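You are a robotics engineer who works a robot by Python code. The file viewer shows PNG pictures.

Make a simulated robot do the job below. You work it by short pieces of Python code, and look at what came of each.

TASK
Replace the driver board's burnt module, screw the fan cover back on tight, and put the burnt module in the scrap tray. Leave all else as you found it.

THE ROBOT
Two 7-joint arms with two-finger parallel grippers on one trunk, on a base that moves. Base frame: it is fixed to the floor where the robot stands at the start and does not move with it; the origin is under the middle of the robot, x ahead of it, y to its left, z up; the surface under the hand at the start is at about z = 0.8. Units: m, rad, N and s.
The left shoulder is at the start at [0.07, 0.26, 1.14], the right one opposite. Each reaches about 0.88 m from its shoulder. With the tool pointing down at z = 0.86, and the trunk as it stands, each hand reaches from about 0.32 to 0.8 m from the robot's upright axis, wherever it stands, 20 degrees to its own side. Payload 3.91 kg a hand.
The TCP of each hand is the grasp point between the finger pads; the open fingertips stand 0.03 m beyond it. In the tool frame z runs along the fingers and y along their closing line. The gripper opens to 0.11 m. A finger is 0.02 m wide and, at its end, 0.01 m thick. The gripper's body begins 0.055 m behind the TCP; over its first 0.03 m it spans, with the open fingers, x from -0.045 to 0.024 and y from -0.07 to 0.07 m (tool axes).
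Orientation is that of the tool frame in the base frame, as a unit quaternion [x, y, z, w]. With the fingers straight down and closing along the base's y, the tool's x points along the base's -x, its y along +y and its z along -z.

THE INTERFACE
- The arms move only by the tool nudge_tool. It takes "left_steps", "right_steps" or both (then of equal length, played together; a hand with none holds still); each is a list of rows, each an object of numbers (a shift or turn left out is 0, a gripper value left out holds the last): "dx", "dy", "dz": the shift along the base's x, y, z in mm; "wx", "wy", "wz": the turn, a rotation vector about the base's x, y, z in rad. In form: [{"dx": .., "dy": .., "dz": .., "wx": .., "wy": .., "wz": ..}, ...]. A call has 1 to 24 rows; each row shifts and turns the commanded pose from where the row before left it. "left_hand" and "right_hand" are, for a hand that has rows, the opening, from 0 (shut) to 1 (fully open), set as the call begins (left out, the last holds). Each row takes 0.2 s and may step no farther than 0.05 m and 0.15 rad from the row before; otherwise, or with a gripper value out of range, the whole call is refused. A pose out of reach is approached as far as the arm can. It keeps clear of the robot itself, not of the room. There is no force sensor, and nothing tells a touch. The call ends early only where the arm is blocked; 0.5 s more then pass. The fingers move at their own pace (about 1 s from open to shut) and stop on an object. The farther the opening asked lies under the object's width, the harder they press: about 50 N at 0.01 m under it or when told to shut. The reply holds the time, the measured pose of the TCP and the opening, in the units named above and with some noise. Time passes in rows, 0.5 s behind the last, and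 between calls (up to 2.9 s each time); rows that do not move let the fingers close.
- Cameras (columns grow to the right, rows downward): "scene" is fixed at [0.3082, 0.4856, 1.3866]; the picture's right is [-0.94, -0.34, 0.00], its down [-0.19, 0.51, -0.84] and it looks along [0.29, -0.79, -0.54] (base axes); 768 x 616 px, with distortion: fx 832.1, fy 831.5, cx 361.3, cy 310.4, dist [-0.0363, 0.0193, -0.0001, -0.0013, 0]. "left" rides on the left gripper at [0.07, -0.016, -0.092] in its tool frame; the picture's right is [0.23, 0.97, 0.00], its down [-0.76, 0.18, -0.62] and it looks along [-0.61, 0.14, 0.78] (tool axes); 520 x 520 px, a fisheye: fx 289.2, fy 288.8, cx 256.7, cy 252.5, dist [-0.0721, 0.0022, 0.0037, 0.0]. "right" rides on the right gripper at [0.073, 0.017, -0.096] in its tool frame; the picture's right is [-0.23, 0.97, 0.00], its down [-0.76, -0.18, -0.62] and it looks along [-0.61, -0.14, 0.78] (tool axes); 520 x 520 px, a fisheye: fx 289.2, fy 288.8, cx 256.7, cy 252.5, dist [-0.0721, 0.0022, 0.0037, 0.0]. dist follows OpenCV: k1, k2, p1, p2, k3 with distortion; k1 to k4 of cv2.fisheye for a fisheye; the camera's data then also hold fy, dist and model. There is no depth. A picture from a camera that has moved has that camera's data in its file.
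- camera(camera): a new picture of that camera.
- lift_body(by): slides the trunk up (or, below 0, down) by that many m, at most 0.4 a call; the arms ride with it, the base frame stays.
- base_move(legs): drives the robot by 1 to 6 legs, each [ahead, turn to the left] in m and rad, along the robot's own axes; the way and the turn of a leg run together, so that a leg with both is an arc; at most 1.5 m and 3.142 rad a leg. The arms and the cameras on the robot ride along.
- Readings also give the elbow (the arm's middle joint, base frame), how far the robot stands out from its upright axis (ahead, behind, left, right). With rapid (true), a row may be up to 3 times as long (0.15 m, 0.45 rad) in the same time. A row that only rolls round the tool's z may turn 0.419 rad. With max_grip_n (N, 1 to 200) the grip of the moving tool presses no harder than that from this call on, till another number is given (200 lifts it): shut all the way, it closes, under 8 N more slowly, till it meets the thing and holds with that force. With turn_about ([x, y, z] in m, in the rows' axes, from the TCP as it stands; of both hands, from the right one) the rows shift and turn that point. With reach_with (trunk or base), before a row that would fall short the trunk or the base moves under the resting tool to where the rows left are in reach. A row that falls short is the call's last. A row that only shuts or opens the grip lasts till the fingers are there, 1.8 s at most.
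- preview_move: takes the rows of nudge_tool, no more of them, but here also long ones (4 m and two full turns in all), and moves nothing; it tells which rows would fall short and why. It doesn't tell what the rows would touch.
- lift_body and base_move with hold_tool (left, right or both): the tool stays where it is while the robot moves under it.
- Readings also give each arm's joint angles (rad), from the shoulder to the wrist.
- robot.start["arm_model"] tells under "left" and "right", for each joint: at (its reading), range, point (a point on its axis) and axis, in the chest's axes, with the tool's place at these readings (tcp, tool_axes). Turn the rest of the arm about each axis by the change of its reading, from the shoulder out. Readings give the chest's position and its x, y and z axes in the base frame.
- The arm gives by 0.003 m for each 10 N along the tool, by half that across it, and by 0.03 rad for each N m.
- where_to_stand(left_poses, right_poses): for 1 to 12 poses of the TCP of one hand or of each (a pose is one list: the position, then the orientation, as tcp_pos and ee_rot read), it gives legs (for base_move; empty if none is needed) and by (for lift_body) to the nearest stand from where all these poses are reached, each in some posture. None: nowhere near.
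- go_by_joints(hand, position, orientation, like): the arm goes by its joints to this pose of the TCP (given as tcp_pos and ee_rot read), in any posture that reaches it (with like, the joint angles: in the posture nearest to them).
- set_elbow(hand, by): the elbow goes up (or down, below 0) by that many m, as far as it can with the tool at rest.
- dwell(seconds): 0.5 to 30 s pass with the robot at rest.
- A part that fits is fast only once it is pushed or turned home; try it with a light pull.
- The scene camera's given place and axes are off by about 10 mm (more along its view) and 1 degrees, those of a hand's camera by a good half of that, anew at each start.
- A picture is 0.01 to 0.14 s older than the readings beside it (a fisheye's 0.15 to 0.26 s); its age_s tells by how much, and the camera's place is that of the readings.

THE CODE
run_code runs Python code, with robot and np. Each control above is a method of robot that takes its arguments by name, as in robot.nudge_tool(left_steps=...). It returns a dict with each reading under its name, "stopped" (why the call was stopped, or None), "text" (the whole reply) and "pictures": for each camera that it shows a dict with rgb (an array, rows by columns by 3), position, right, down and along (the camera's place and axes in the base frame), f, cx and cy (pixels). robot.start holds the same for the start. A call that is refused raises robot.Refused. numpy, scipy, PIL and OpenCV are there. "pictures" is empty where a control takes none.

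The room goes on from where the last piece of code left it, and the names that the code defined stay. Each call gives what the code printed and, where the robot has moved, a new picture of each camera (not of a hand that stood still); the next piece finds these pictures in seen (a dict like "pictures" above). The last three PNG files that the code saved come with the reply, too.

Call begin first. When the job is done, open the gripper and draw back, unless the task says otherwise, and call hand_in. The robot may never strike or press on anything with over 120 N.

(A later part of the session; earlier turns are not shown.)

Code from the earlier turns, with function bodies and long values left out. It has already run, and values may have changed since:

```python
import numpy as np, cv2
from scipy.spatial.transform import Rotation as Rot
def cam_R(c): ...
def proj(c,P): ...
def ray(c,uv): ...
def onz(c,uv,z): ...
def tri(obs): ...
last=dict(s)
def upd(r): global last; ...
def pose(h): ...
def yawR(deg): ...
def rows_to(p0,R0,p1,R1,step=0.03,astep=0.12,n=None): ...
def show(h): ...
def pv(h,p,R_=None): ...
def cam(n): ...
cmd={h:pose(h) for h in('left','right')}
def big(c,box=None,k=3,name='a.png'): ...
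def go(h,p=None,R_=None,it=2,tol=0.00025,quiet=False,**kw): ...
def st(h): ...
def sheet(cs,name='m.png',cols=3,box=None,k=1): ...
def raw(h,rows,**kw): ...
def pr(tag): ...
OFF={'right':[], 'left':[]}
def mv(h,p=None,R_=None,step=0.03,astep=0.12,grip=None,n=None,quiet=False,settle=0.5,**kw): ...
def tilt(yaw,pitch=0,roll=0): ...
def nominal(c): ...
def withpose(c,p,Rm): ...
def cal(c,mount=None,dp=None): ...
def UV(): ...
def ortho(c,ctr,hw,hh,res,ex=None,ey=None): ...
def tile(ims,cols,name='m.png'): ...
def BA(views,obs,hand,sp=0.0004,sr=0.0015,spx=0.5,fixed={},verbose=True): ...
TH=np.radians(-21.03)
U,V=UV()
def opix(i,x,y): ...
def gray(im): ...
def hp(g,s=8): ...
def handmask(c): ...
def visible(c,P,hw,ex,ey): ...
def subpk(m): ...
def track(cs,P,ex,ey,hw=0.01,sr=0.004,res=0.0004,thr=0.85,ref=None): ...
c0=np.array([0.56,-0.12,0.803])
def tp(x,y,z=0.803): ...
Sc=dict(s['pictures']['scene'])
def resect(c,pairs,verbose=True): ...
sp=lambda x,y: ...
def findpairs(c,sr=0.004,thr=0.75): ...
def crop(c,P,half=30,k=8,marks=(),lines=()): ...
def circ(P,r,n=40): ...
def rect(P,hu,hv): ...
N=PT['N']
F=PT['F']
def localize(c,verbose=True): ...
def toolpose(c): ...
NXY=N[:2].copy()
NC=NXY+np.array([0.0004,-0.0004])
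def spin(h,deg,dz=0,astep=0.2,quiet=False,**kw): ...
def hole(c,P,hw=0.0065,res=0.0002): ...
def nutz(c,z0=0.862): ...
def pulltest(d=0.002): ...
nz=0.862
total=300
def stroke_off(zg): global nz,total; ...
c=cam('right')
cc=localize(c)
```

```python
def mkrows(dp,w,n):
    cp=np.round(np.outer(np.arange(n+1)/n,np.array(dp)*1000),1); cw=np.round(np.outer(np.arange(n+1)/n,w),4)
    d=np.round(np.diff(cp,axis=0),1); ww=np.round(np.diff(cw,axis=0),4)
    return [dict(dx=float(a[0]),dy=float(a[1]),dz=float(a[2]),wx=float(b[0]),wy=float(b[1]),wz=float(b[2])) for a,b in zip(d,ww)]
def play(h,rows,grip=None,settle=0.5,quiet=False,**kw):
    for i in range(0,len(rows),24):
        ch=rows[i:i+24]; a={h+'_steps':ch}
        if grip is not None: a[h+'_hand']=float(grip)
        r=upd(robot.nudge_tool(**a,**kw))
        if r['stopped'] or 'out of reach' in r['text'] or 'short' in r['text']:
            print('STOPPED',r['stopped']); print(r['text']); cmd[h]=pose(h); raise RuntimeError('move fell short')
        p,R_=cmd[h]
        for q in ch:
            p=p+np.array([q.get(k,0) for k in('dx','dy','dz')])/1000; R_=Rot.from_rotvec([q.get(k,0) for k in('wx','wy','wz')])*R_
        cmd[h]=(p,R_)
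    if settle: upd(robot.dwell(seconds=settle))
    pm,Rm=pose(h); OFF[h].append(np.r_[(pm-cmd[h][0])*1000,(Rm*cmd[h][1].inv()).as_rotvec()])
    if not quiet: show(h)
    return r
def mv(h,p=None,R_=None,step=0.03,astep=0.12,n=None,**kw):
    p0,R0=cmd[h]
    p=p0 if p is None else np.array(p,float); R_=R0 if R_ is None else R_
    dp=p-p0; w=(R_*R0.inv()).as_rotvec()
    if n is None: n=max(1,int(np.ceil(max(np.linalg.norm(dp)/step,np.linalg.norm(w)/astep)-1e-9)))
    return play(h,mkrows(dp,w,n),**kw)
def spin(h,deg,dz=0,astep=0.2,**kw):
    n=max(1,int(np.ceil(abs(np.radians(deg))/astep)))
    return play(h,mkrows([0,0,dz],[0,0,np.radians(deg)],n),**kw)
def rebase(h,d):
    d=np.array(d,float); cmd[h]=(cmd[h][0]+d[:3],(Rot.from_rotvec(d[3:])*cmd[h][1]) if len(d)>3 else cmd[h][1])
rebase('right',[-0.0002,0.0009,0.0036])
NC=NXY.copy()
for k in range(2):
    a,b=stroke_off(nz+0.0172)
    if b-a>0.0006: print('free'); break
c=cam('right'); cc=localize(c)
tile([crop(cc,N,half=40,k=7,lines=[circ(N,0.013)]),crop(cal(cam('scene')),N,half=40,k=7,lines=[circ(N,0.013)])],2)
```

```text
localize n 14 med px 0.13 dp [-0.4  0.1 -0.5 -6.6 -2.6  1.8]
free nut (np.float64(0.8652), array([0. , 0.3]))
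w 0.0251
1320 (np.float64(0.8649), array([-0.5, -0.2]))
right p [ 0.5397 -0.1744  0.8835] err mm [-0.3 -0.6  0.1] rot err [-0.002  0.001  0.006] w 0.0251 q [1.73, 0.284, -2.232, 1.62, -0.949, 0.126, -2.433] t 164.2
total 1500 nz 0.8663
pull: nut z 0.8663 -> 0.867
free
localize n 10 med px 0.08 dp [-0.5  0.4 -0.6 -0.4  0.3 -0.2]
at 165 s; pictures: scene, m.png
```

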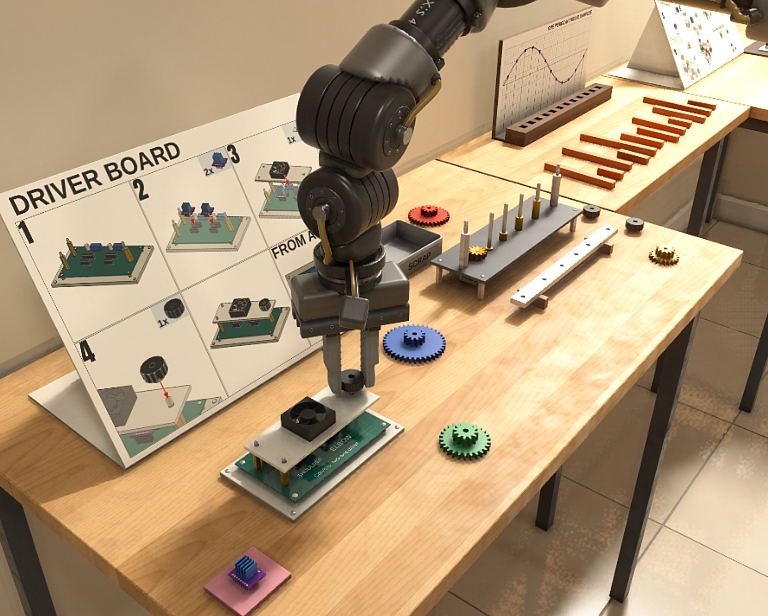

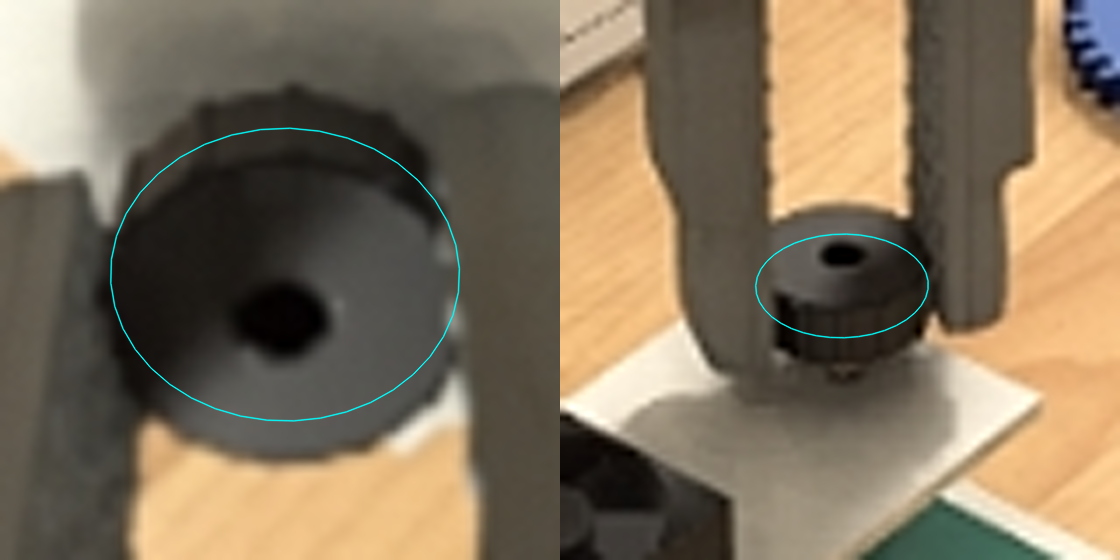

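```python
mv('right',cmd['right'][0]+[0,0,0.003],step=0.001)
print(nutz(cal(cam('scene')),0.870))
z=nutz(cal(cam('scene')),0.870)[0]
if z>0.869:
    mv('right',cmd['right'][0]+[0,0,0.010],step=0.002)
    c1=cam('right'); localize(c1); S2=cam('scene')
    mv('right',cmd['right'][0]+[0,0,0.02],step=0.01)
    c=cam('right'); cc=localize(c)
    tile([crop(cal(c1),N,half=40,k=7),crop(cal(S2),N,half=40,k=7),crop(cc,N,half=40,k=7),crop(cal(cam('scene')),N,half=40,k=7)],2)
```

```text
right p [ 0.5395 -0.1734  0.888 ] err mm [-0.5  0.4  0.1] rot err [-0.002  0.001  0.004] w 0.0251 q [1.738, 0.286, -2.229, 1.628, -0.955, 0.129, -2.429] t 166.8
(np.float64(0.8705), array([-1. , -0.3]))
right p [ 0.5406 -0.1729  0.8986] err mm [0.6 0.9 0.7] rot err [-0.002  0.001  0.004] w 0.0252 q [1.756, 0.29, -2.222, 1.637, -0.965, 0.141, -2.424] t 168.7
localize n 12 med px 0.09 dp [ 0.   0.6 -0.1 -1.5  1.2 -0.2]
right p [ 0.5403 -0.1747  0.918 ] err mm [ 0.3 -0.9  0.1] rot err [-0.002  0.001  0.004] w 0.0252 q [1.796, 0.298, -2.208, 1.66, -0.988, 0.168, -2.416] t 170.0
localize n 17 med px 0.05 dp [ 0.2  0.4  0.1 -1.7  0.9 -0.1]
at 170 s; pictures: scene, right, m.png
```

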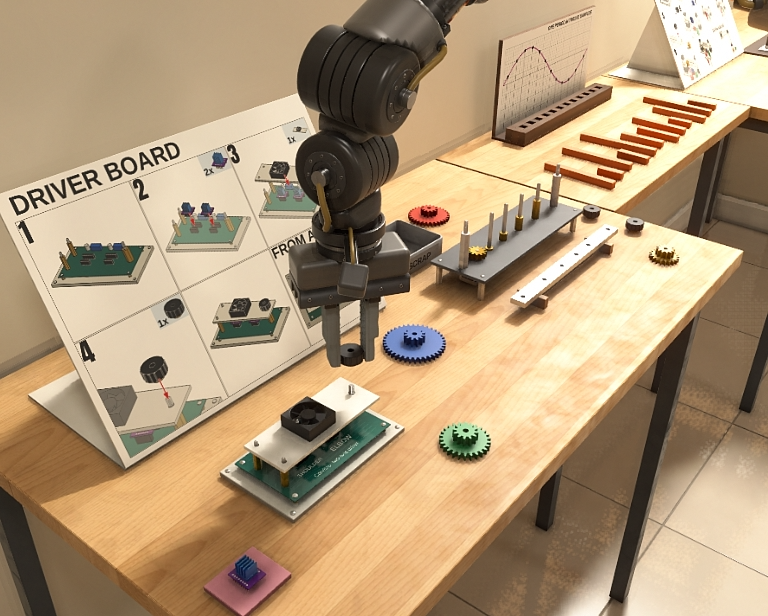

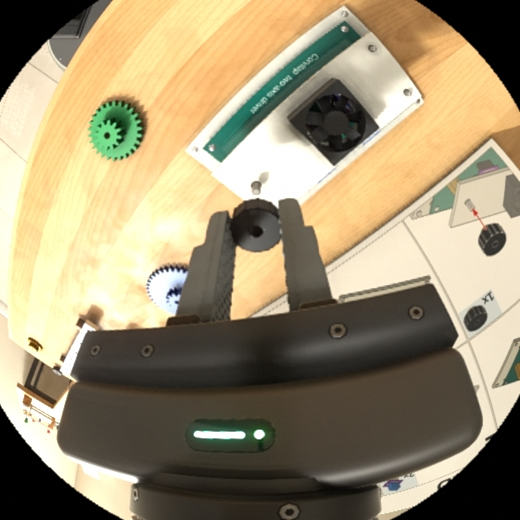

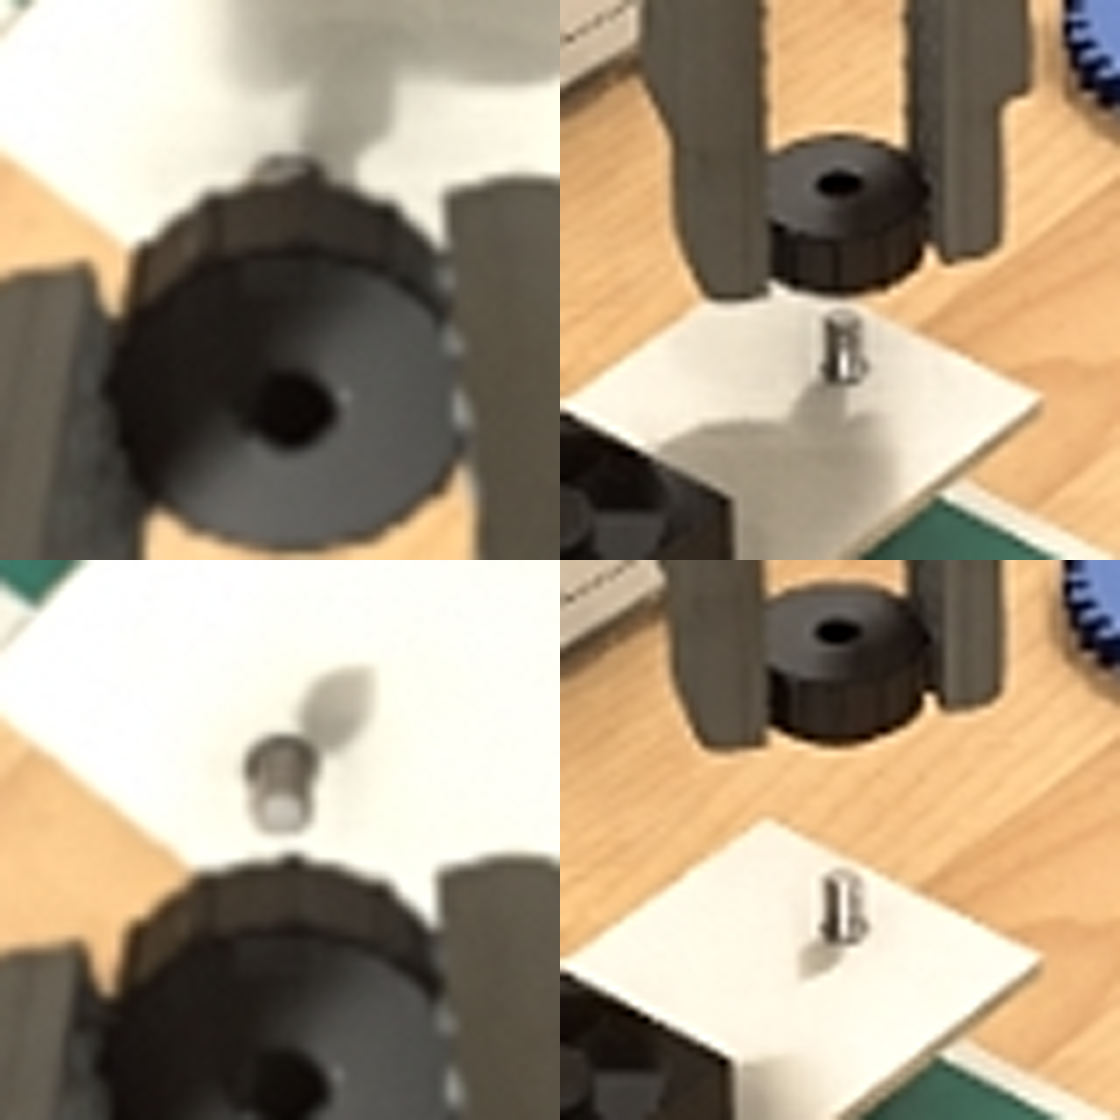

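```python
def W(u,v,z): return np.r_[(c0+u*U+v*V)[:2],z]
def uvz(P): d=np.array(P)-c0; return np.array([d@U,d@V,P[2]])
Sc_=cal(Sc)
for n,uv,z in [('rail',(512,302),0.812),('rail2',(521,308),0.812),('scrap1',(392,266),0.83),('scrap2',(442,237),0.83),('scrap3',(398,220),0.83),('edge',(560,462),0.802)]: print(n,uvz(onz(Sc_,uv,z)))
NP=W(-0.035,-0.155,0.802)
mv('right',[*NP[:2],0.918])
mv('right',[*NP[:2],0.842],step=0.02)
def holepos(c,P): # ray to the vertical line through P
    uv=hole(c,P); r=ray(c,uv)[0]; t=((P[:2]-c['position'][:2])@r[:2])/(r[:2]@r[:2]); Q=c['position']+t*r
    return round(Q[2],4),np.round((Q[:2]-P[:2])*1000,1)
for z in [0.842,0.839,0.837,0.836,0.835,0.834]:
    mv('right',[*NP[:2],z],quiet=True)
    print(z,holepos(cal(cam('scene')),np.r_[NP[:2],max(z-0.0174,0.818)]))
tile([crop(cal(cam('scene')),NP+[0,0,0.01],half=40,k=7),crop(cal(cam('right')),NP+[0,0,0.01],half=40,k=7)],2)
```

```text
rail [-0.0104 -0.3748  0.812 ]
rail2 [-0.0275 -0.3691  0.812 ]
scrap1 [ 0.1542 -0.3263  0.83  ]
scrap2 [ 0.1512 -0.4425  0.83  ]
scrap3 [ 0.2365 -0.4471  0.83  ]
edge [-0.2056 -0.1467  0.802 ]
right p [ 0.4737 -0.2522  0.918 ] err mm [ 2.  -0.1  0. ] rot err [-0.002  0.001  0.004] w 0.0252 q [1.805, 0.56, -2.192, 1.974, -1.042, -0.002, -2.407] t 171.9
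right p [ 0.4714 -0.2514  0.8415] err mm [-0.3  0.7 -0.5] rot err [-0.002  0.001  0.004] w 0.0252 q [1.606, 0.55, -2.171, 1.852, -1.0, -0.122, -2.501] t 173.6
0.842 (np.float64(0.8239), array([0.6, 0.1]))
0.839 (np.float64(0.8211), array([0.8, 0.2]))
0.837 (np.float64(0.8197), array([-0., -0.]))
0.836 (np.float64(0.8184), array([0.2, 0. ]))
0.835 (np.float64(0.8172), array([0.5, 0.1]))
0.834 (np.float64(0.8172), array([0.4, 0.1]))
at 179 s; pictures: scene, right, m.png
```

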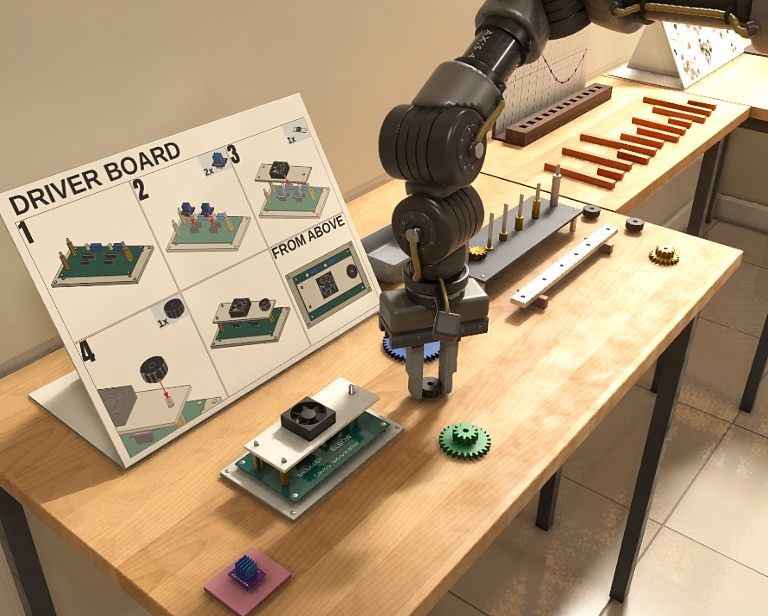

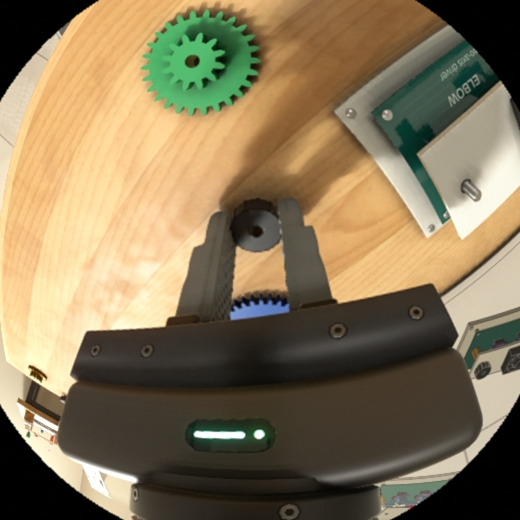

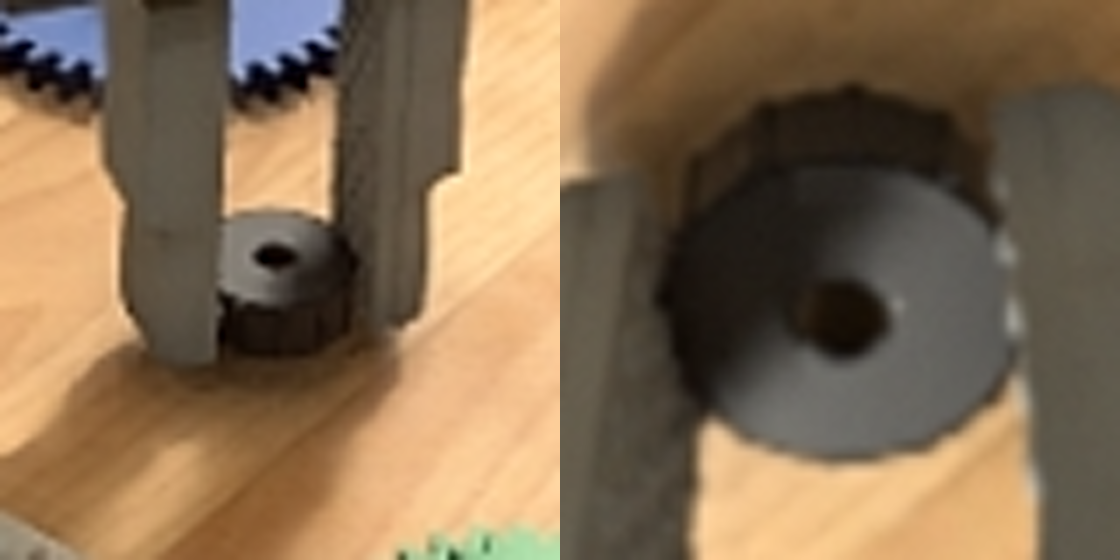

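```python
mv('right',[*NP[:2],0.835],quiet=True)
mv('right',grip=0.042/0.11,n=1,quiet=True)
mv('right',[*NP[:2],0.93],step=0.02)
print('nut on table',holepos(cal(cam('scene')),np.r_[NP[:2],0.8172]))
YB=np.degrees(TH)
FC=np.array([0.5638,-0.1106])
mv('right',[*FC,0.93],yawR(YB+180),grip=0.056/0.11,astep=0.14)
CV=[cam('right')]; localize(CV[-1])
mv('right',[*FC,0.897]); CV.append(cam('right')); cc=localize(CV[-1])
tile([crop(cc,F,half=120,k=5,lines=[rect(np.r_[FC,0.8595],0.019,0.019)])],1)
```

```text
right p [ 0.4715 -0.2528  0.9302] err mm [-0.2 -0.7  0.2] rot err [-0.002  0.001  0.004] w 0.0424 q [1.787, 0.595, -2.1, 1.986, -1.129, 0.007, -2.41] t 183.2
nut on table (np.float64(0.8171), array([0.9, 0.2]))
right p [ 0.5641 -0.1107  0.9297] err mm [ 0.3 -0.1 -0.3] rot err [-0.002  0.002  0.005] w 0.0562 q [1.672, 0.187, -1.953, 1.44, -1.225, 0.145, 0.047] t 188.1
localize n 23 med px 0.06 dp [ 0.3 -0.8 -0.6 -2.   0.8  4.4]
right p [ 0.5635 -0.1094  0.8966] err mm [-0.3  1.2 -0.4] rot err [-0.004  0.001  0.007] w 0.0562 q [1.613, 0.173, -1.974, 1.401, -1.189, 0.105, 0.028] t 189.5
localize n 19 med px 0.07 dp [-0.3 -0.2 -0.6 -0.6  1.1  4.8]
at 190 s; pictures: scene, right, m.png
```

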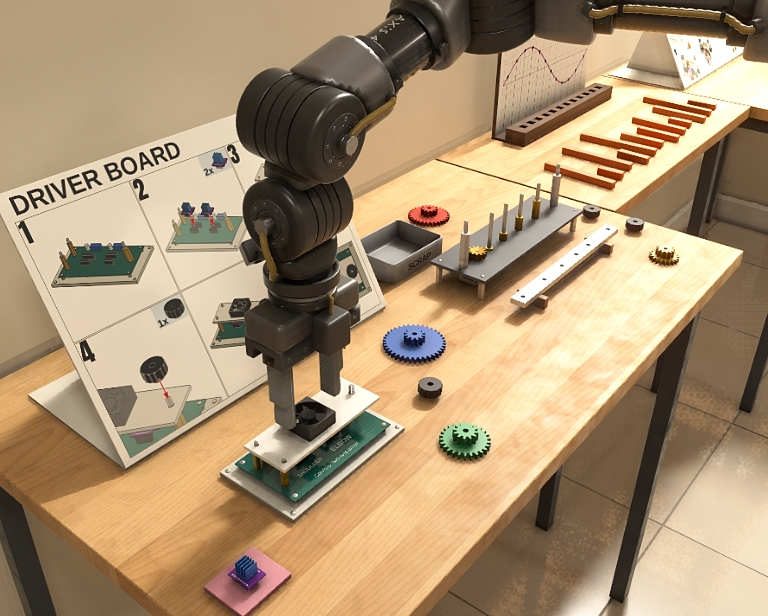

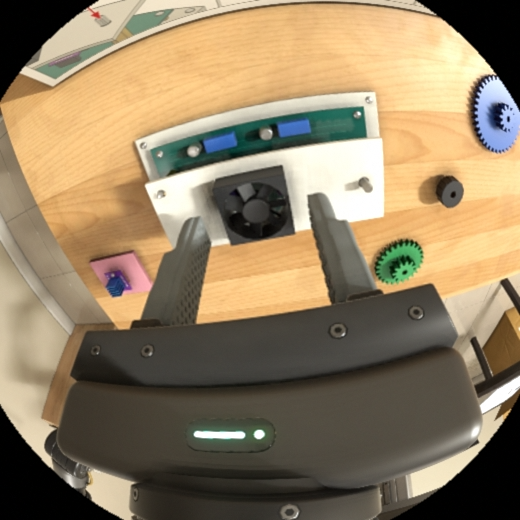

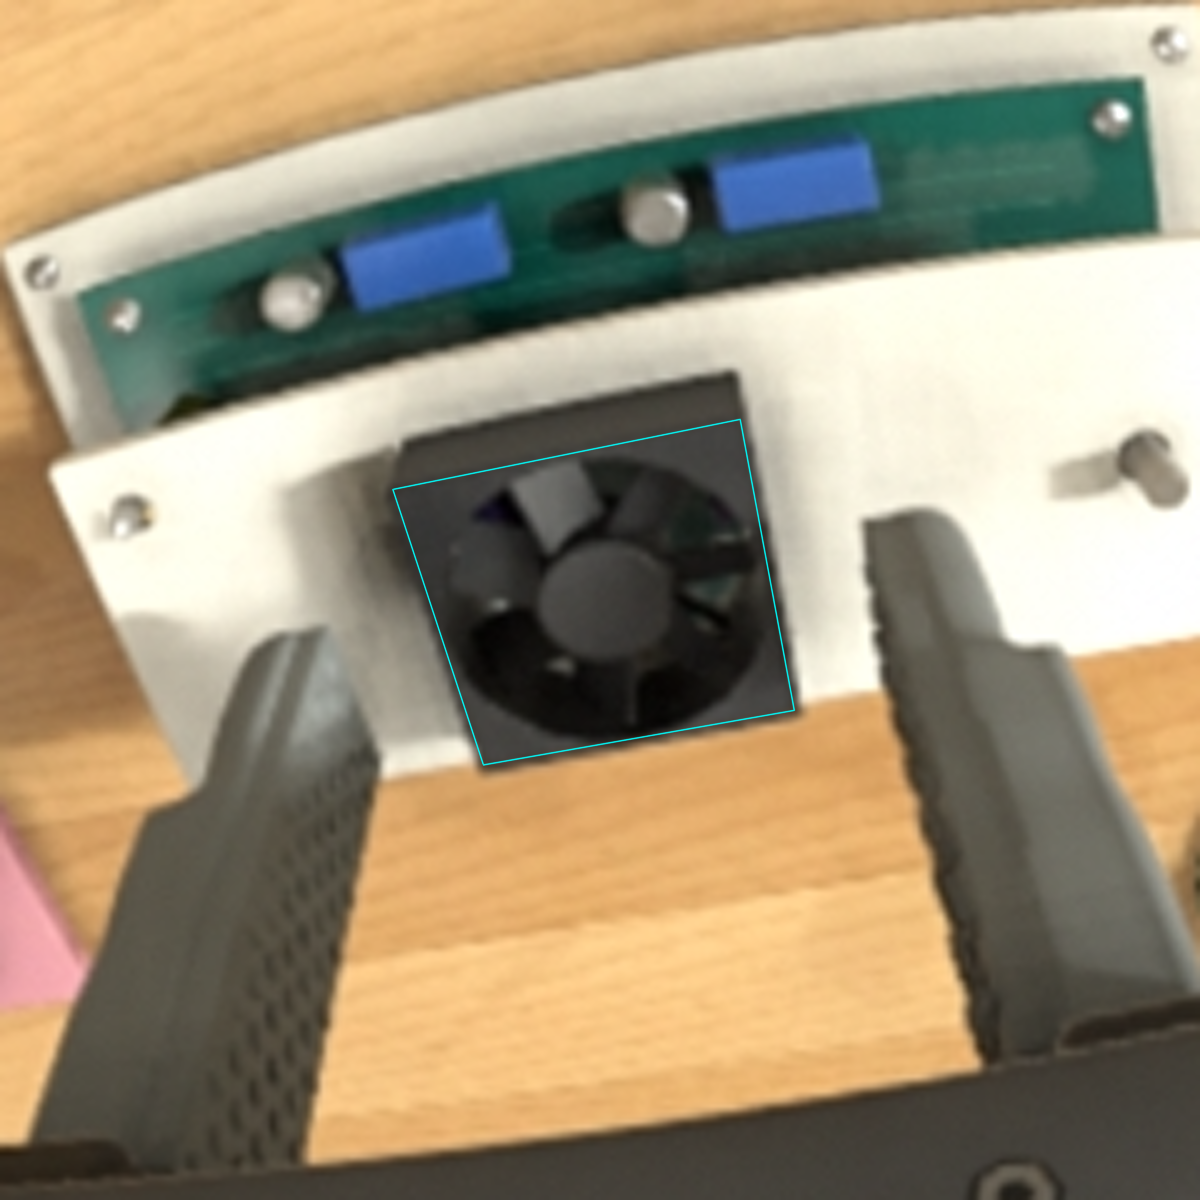

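```python
rebase('right',[0,0,-0.0004,0,0,0.003])
mv('right',[*FC,0.8785],yawR(YB+180),step=0.01)
mv('right',grip=0.0,n=1,max_grip_n=35)
CG=[cam('right')]; localize(CG[-1]); SG=[cam('scene')]
for dz in (0.004,0.008,0.013,0.022):
    mv('right',[*FC,0.8785+dz],step=0.002)
    CG.append(cam('right')); localize(CG[-1]); SG.append(cam('scene'))
sheet([CG[0],CG[2],CG[4]],cols=1,box=(120,110,420,270),k=3,name='a.png')
sheet([SG[0],SG[2],SG[3],SG[4]],cols=2,box=(220,350,410,500),k=4)
```

```text
right p [ 0.5638 -0.1098  0.8793] err mm [0.  0.8 0.8] rot err [-0.002  0.    -0.001] w 0.0562 q [1.58, 0.168, -1.986, 1.374, -1.169, 0.086, 0.019] t 190.9
right p [ 0.5638 -0.1095  0.8791] err mm [0.  1.1 0.6] rot err [-0.004 -0.001 -0.003] w 0.0388 q [1.58, 0.168, -1.984, 1.375, -1.169, 0.084, 0.023] t 192.6
localize n 16 med px 0.06 dp [ 0.1 -0.3 -0.1 -1.6 -1.  -6.7]
right p [ 0.5648 -0.1106  0.8834] err mm [1.  0.  0.9] rot err [-0.    -0.     0.001] w 0.0388 q [1.587, 0.168, -1.981, 1.377, -1.176, 0.091, 0.021] t 194.1
localize n 16 med px 0.1 dp [ 0.2 -0.1  0.2 -3.  -1.6 -4.4]
right p [ 0.5641 -0.1105  0.8863] err mm [ 0.3  0.1 -0.2] rot err [-0.    -0.     0.001] w 0.0388 q [1.592, 0.169, -1.977, 1.382, -1.18, 0.093, 0.024] t 195.4
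localize n 16 med px 0.12 dp [ 0.3 -0.2 -0.1 -2.1 -0.5 -4.6]
right p [ 0.5645 -0.1089  0.8916] err mm [0.7 1.7 0.1] rot err [-0.    -0.     0.001] w 0.0388 q [1.602, 0.173, -1.972, 1.389, -1.189, 0.098, 0.028] t 196.9
localize n 16 med px 0.12 dp [ 0.5 -0.3  0.4 -1.5  0.  -4.6]
right p [ 0.5638 -0.11    0.9   ] err mm [ 0.   0.6 -0.5] rot err [-0.    -0.     0.001] w 0.0388 q [1.616, 0.176, -1.963, 1.401, -1.201, 0.106, 0.035] t 198.7
localize n 17 med px 0.08 dp [ 0.  -0.1 -0.2 -1.5 -1.  -4.6]
at 199 s; pictures: scene, right, a.png, m.png
```

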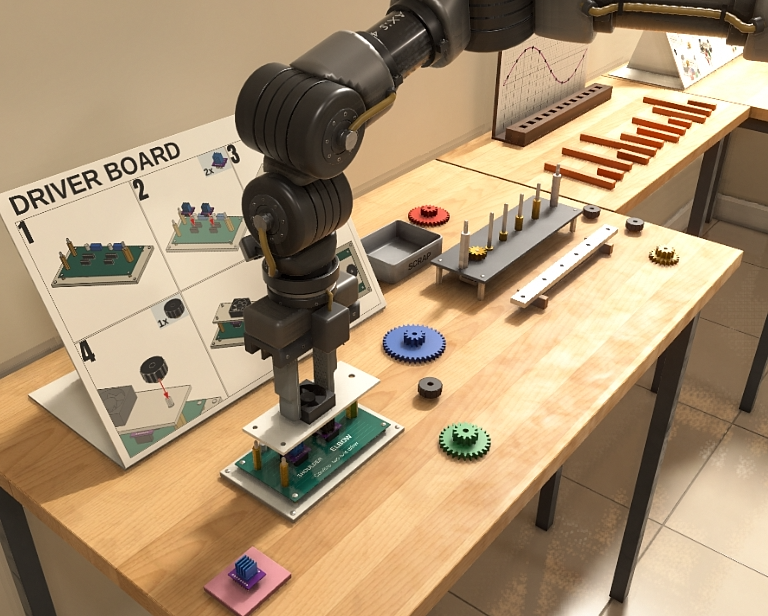

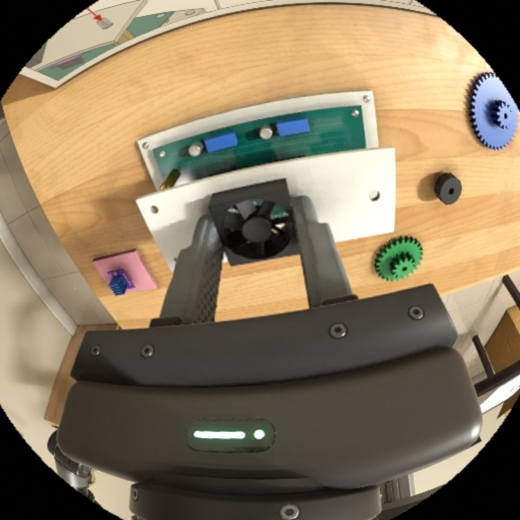

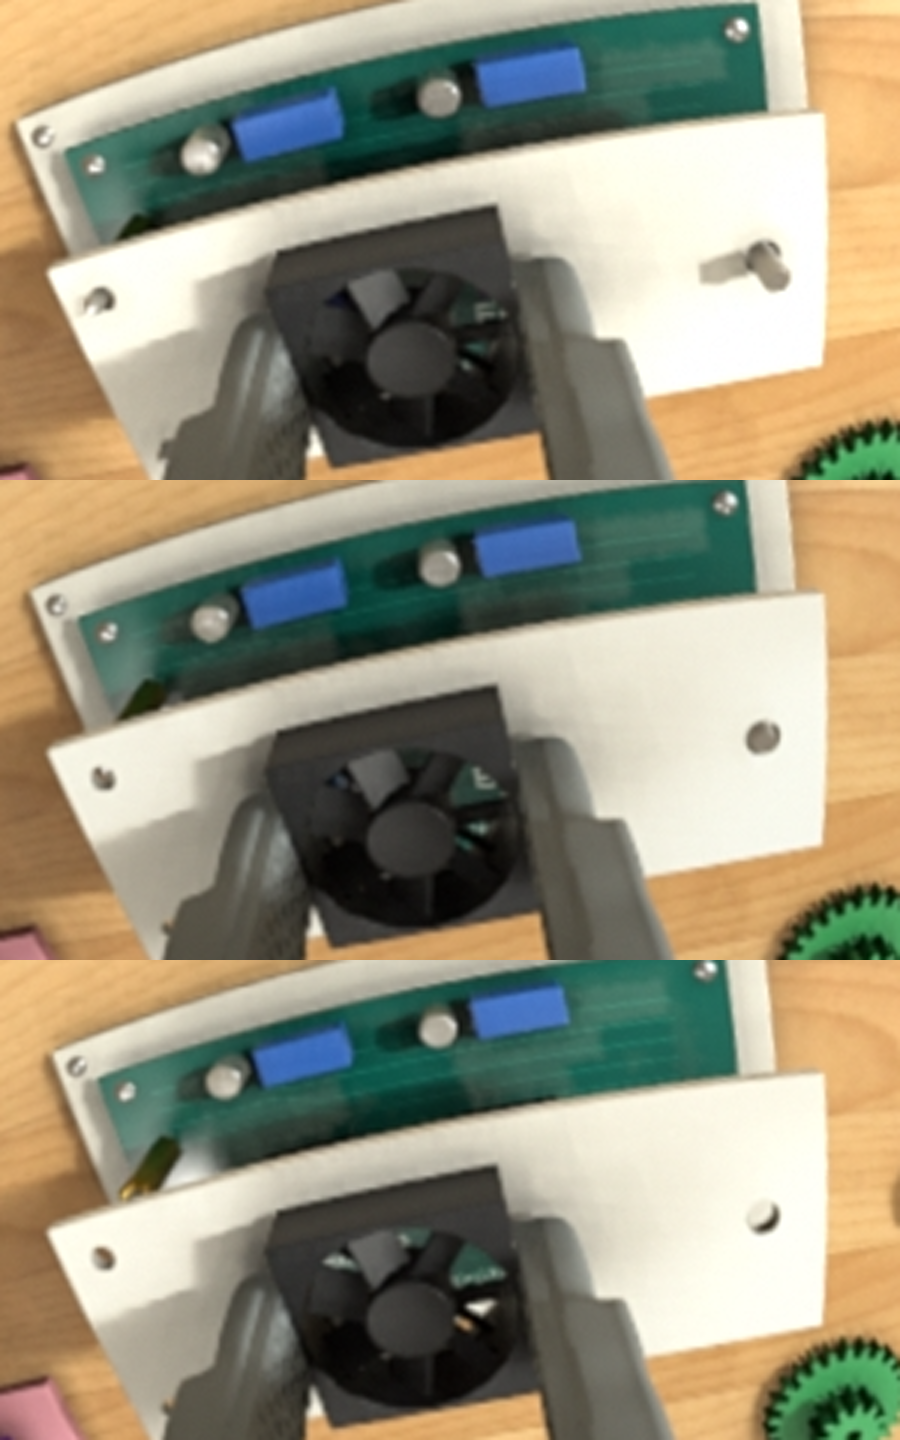

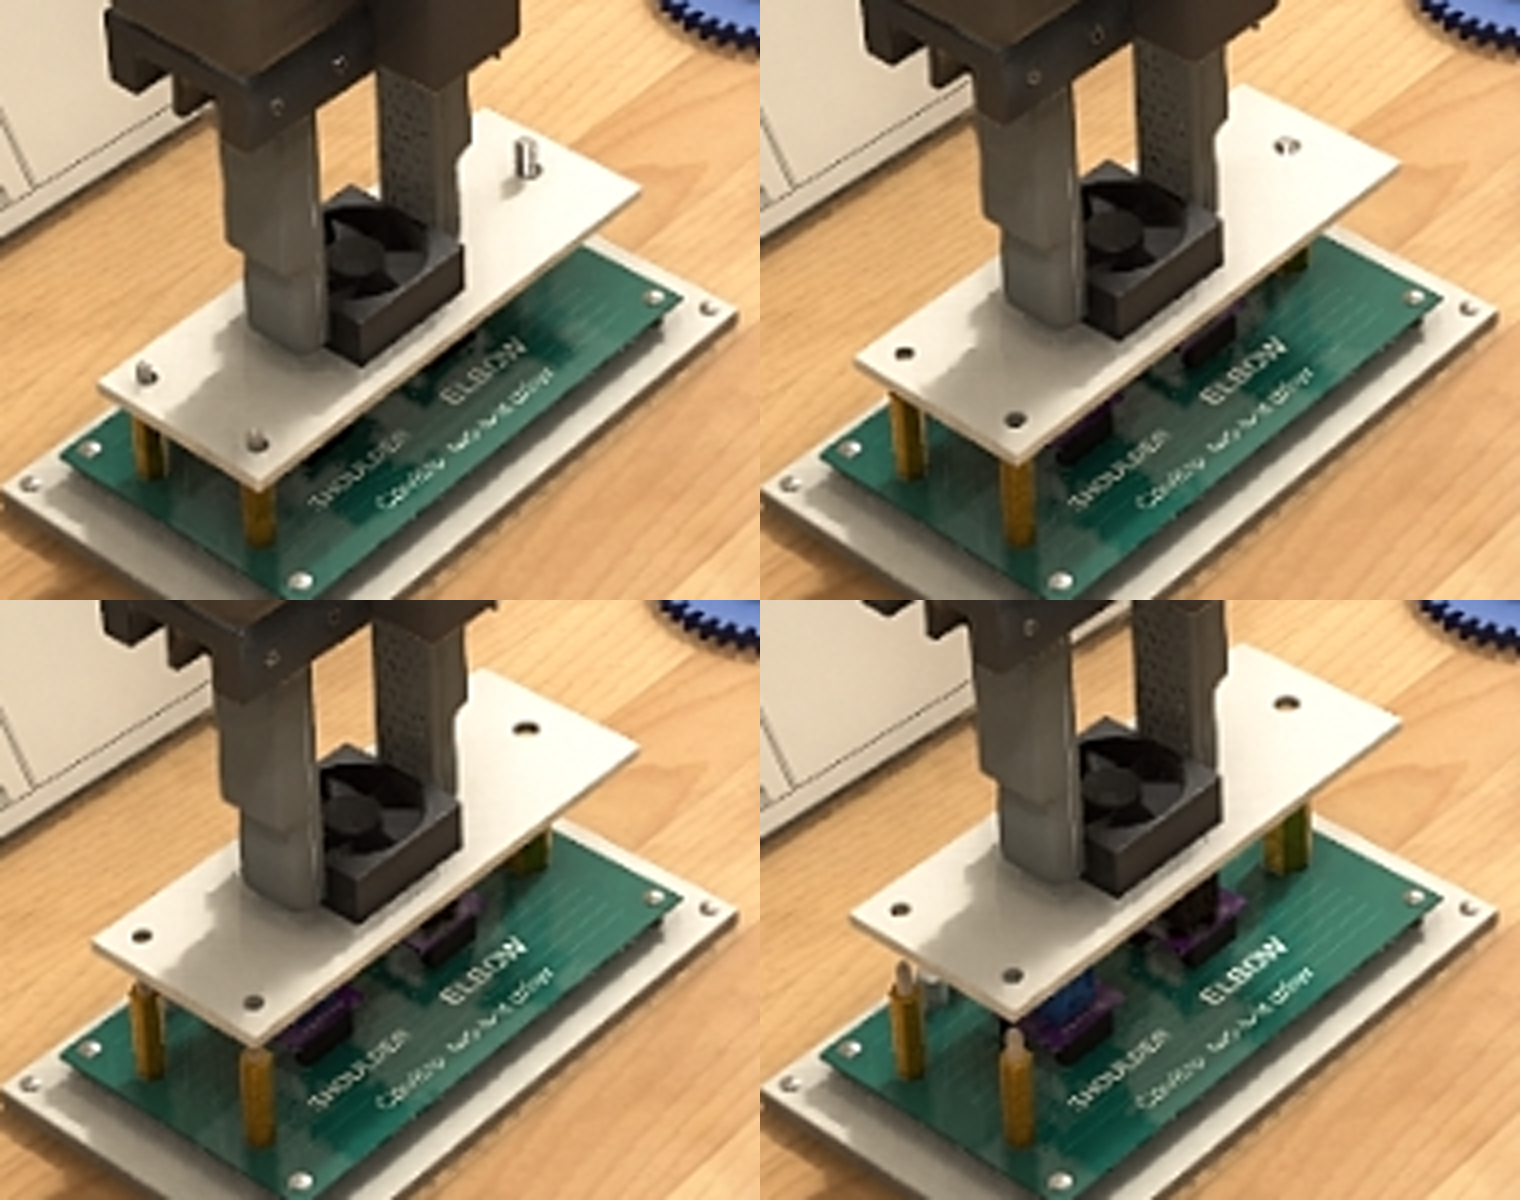

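```python
CP=W(-0.115,-0.255,0.802)
mv('right',[*FC,0.925],step=0.015)
c=cam('right'); localize(c); CG.append(c)
mv('right',[*CP[:2],0.925],step=0.025)
mv('right',[*CP[:2],0.845],step=0.02)
Hs=CP+np.r_[(NXY-FC),0]
for z in [0.841,0.839,0.838,0.837]:
    mv('right',[*CP[:2],z],quiet=True)
    print(z,holepos(cal(cam('scene')),np.r_[Hs[:2],max(z-0.033,0.8045)]))
tile([crop(cal(cam('scene')),CP+[0,0,0.01],half=80,k=6)],1)
```

```text
right p [ 0.5627 -0.1108  0.9246] err mm [-1.1 -0.2 -0.4] rot err [-0.    -0.     0.001] w 0.0388 q [1.656, 0.187, -1.941, 1.431, -1.234, 0.131, 0.049] t 200.0
localize n 20 med px 0.08 dp [ 0.2 -0.3 -0.5 -2.7  0.6 -4.3]
right p [ 0.3616 -0.3179  0.9256] err mm [ 0.4 -1.2  0.6] rot err [-0.    -0.     0.001] w 0.0388 q [1.724, 0.883, -2.044, 2.381, -1.255, -0.185, 0.243] t 203.3
right p [ 0.3617 -0.3162  0.8464] err mm [0.5 0.5 1.4] rot err [0.    0.002 0.001] w 0.0388 q [1.501, 0.859, -2.066, 2.224, -1.148, -0.361, 0.096] t 205.2
0.841 (np.float64(0.809), array([1.4, 0.1]))
0.839 (np.float64(0.8062), array([1.3, 0.1]))
0.838 (np.float64(0.805), array([1.3, 0.1]))
0.837 (np.float64(0.8045), array([1.6, 0.1]))
at 209 s; pictures: scene, right, m.png
```

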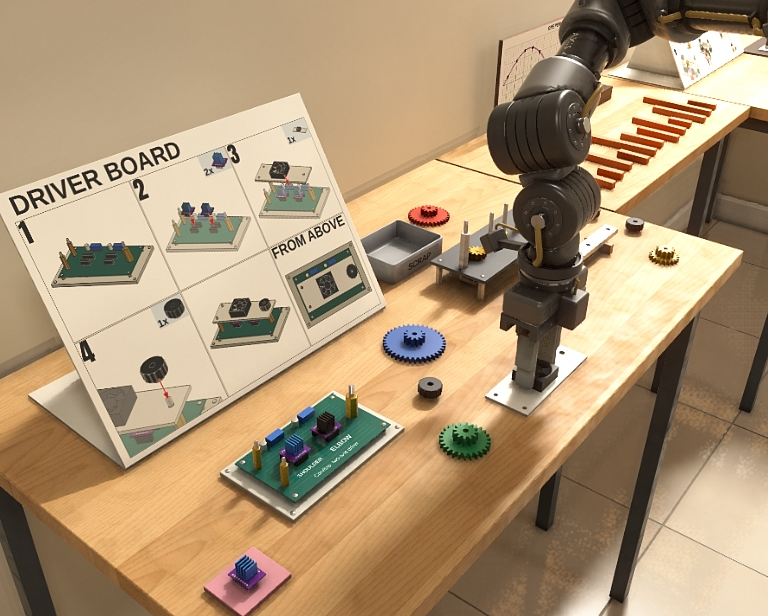

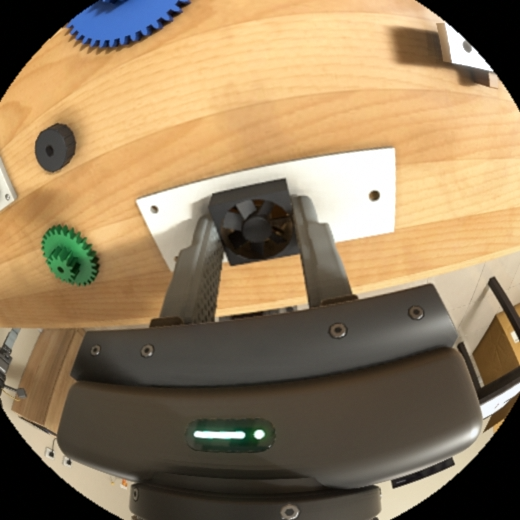

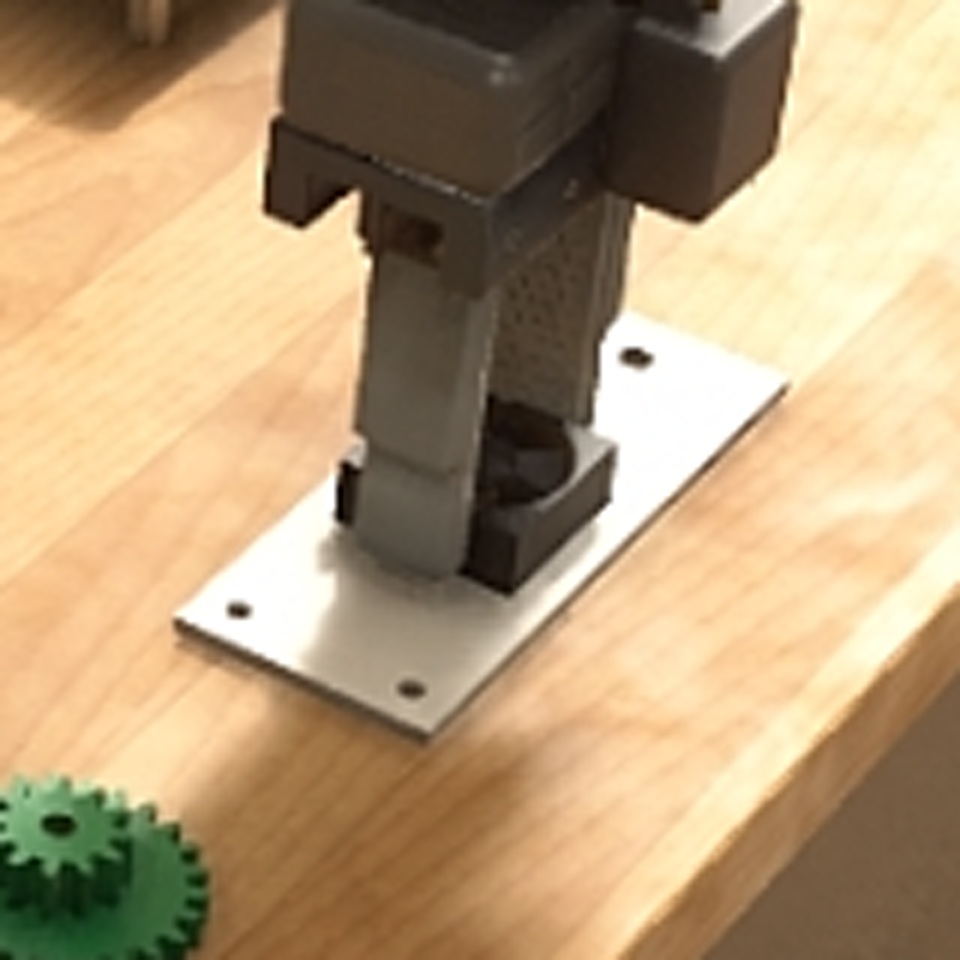

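```python
mv('right',[*CP[:2],0.8373],quiet=True)
mv('right',grip=0.056/0.11,n=1,quiet=True)
mv('right',[*CP[:2],0.86],step=0.01,quiet=True)
mv('right',[*CP[:2],0.93],step=0.025,quiet=True)
ME=onz(Sc_,(326,430),0.826); MS=onz(Sc_,(294,452),0.826); print(uvz(ME),uvz(MS))
MB=[]
mid=(ME+MS)/2
for yw,off_ in [(180,-0.045*U),(90,0.04*V),(25,0.03*U)]:
    mv('right',[*(mid+off_)[:2],0.93],yawR(YB+yw),grip=1,astep=0.14,quiet=True)
    mv('right',[*(mid+off_)[:2],0.897])
    MB.append(cam('right')); localize(MB[-1])
    mv('right',[*(mid+off_)[:2],0.92],quiet=True,settle=0)
tile([ortho(cal(c),np.r_[mid[:2],0.826],0.045,0.025,0.00012) for c in MB+[cam('scene')]],2)
```

```text
[-0.0041 -0.0114  0.826 ] [-0.0018  0.0343  0.826 ]
right p [ 0.5187 -0.0921  0.8967] err mm [-0.7  0.  -0.3] rot err [-0.    -0.     0.001] w 0.1096 q [1.635, 0.175, -1.977, 1.597, -1.176, 0.052, 0.218] t 219.4
localize n 17 med px 0.09 dp [-0.2 -0.9  0.2 -3.5 -0.1 -4.5]
right p [ 0.5765 -0.0724  0.8977] err mm [ 0.7 -1.5  0.7] rot err [-0.001  0.004  0.002] w 0.1096 q [1.602, 0.065, -1.957, 1.258, -1.215, 0.147, 1.578] t 224.9
localize n 24 med px 0.06 dp [-0.4 -1.2  0.7 -0.2  0.4 -2.1]
right p [ 0.5902 -0.1184  0.8974] err mm [0.8 0.6 0.4] rot err [-0.     0.004  0.007] w 0.1096 q [1.604, 0.159, -1.967, 1.267, -1.206, 0.147, 2.623] t 229.7
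localize n 16 med px 0.12 dp [-0.8 -0.4  0.9 -2.4 -1.6  3.2]
at 230 s; pictures: scene, right, m.png
```

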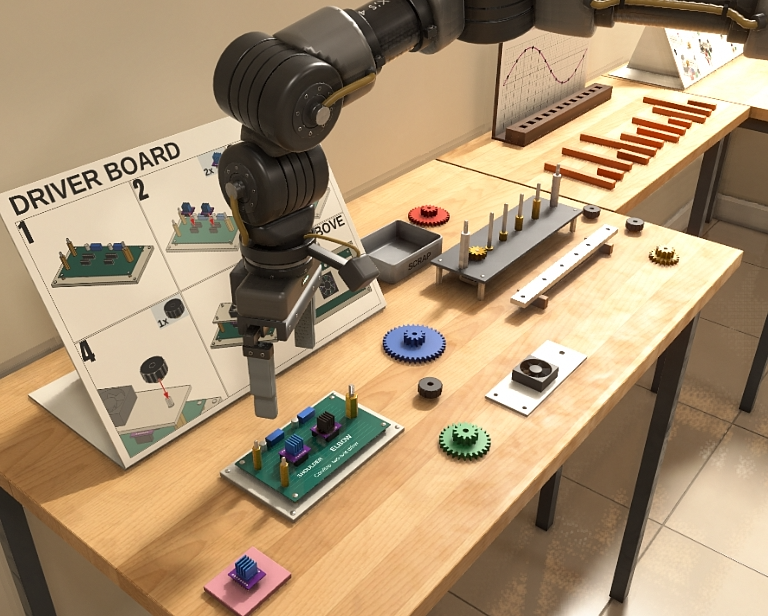

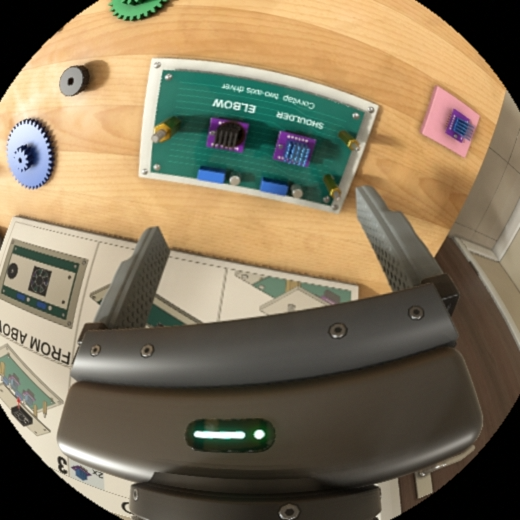

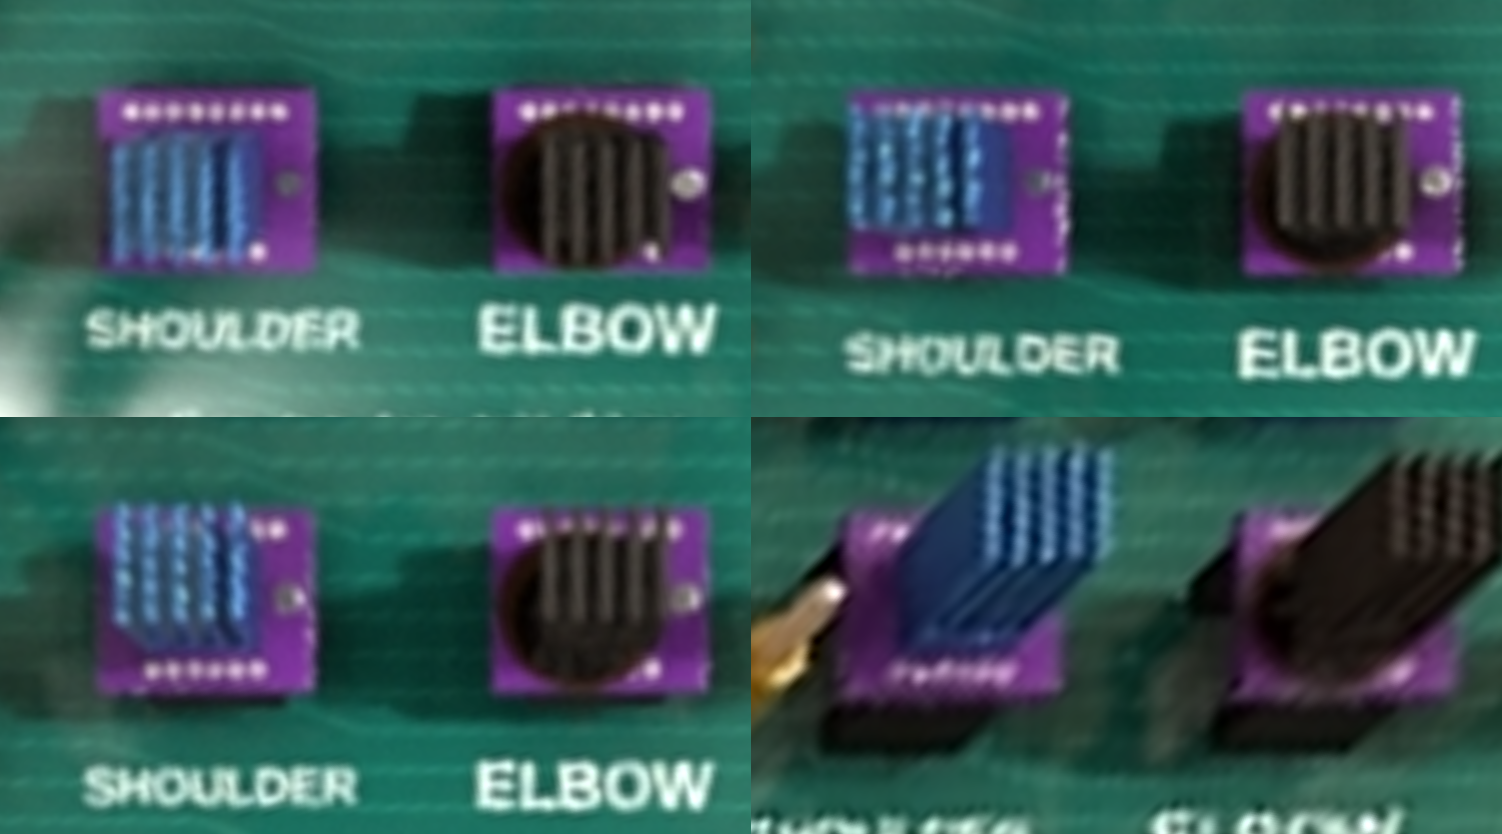

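```python
MEc=np.r_[(mid-V*0.0272+U*0.0030)[:2],0.826]; print(MEc,uvz(MEc))
SP=W(-0.067,0.168,0.815)
SB=[]
for yw,off_ in [(90,0.03*V),(180,-0.04*U),(270,-0.04*V)]:
    mv('right',[*(SP+off_)[:2],0.92],yawR(YB+yw),grip=1,astep=0.14,quiet=True)
    mv('right',[*(SP+off_)[:2],0.875])
    SB.append(cam('right')); localize(SB[-1])
    mv('right',[*(SP+off_)[:2],0.92],quiet=True,settle=0)
tile([ortho(cal(c),SP,0.04,0.03,0.00012) for c in SB+[Sc]],2)
```

```text
[ 0.5544 -0.1347  0.826 ] [ 0.0001 -0.0157  0.826 ]
STOPPED None
clock: 233.7
left_tcp_pos: [0.4003, 0.3825, 0.7207]
left_ee_rot: [0.0, 1.0, 0.001, 0.0]
left_width: 0.1098
left_joint angles: [1.255, 0.873, -2.124, 1.737, -0.803, -0.319, 2.365]
left_elbow: [0.3099, 0.5328, 1.1461]
right_tcp_pos: [0.5682, 0.0887, 0.9172]
right_ee_rot: [-0.568, 0.823, -0.002, 0.0]
right_width: 0.1096
right_joint angles: [1.609, -0.415, -2.11, 0.74, -1.201, 0.422, 1.592]
right_elbow: [0.4065, -0.0826, 1.2445]
right hand out of reach, approached as far as the arm can: row 1 (row 1: joint 2 at its end (1 is at the shoulder); short by 0.018 m and 0.0 rad)
right joints allow a turn about the tool's z of: [1.396, -4.712]
trunk travel left (down, up): [-0.754, 0.186]
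robot x, y, heading: [-0.001, -0.001, 0.0]
stands out: [0.638, 0.284, 0.615, 0.335]
chest position: [0.0, -0.0003, 1.2442]
chest axes: [[1.0, 0.0, -0.0003], [0.0, 1.0, -0.0003], [0.0003, 0.0003, 1.0]]
Traceback (most recent call last):
  File "code34", line 7, in <module>
    mv('right',[*(SP+off_)[:2],0.875])
    ~~^^^^^^^^^^^^^^^^^^^^^^^^^^^^^^^^
  File "code27", line 26, in mv
    return play(h,mkrows(dp,w,n),**kw)
  File "code27", line 12, in play
    print('STOPPED',r['stopped']); print(r['text']); cmd[h]=pose(h); raise RuntimeError('move fell short')
                                                                     ^^^^^^^^^^^^^^^^^^^^^^^^^^^^^^^^^^^^^
RuntimeError: move fell short
at 234 s; pictures: scene, right
```

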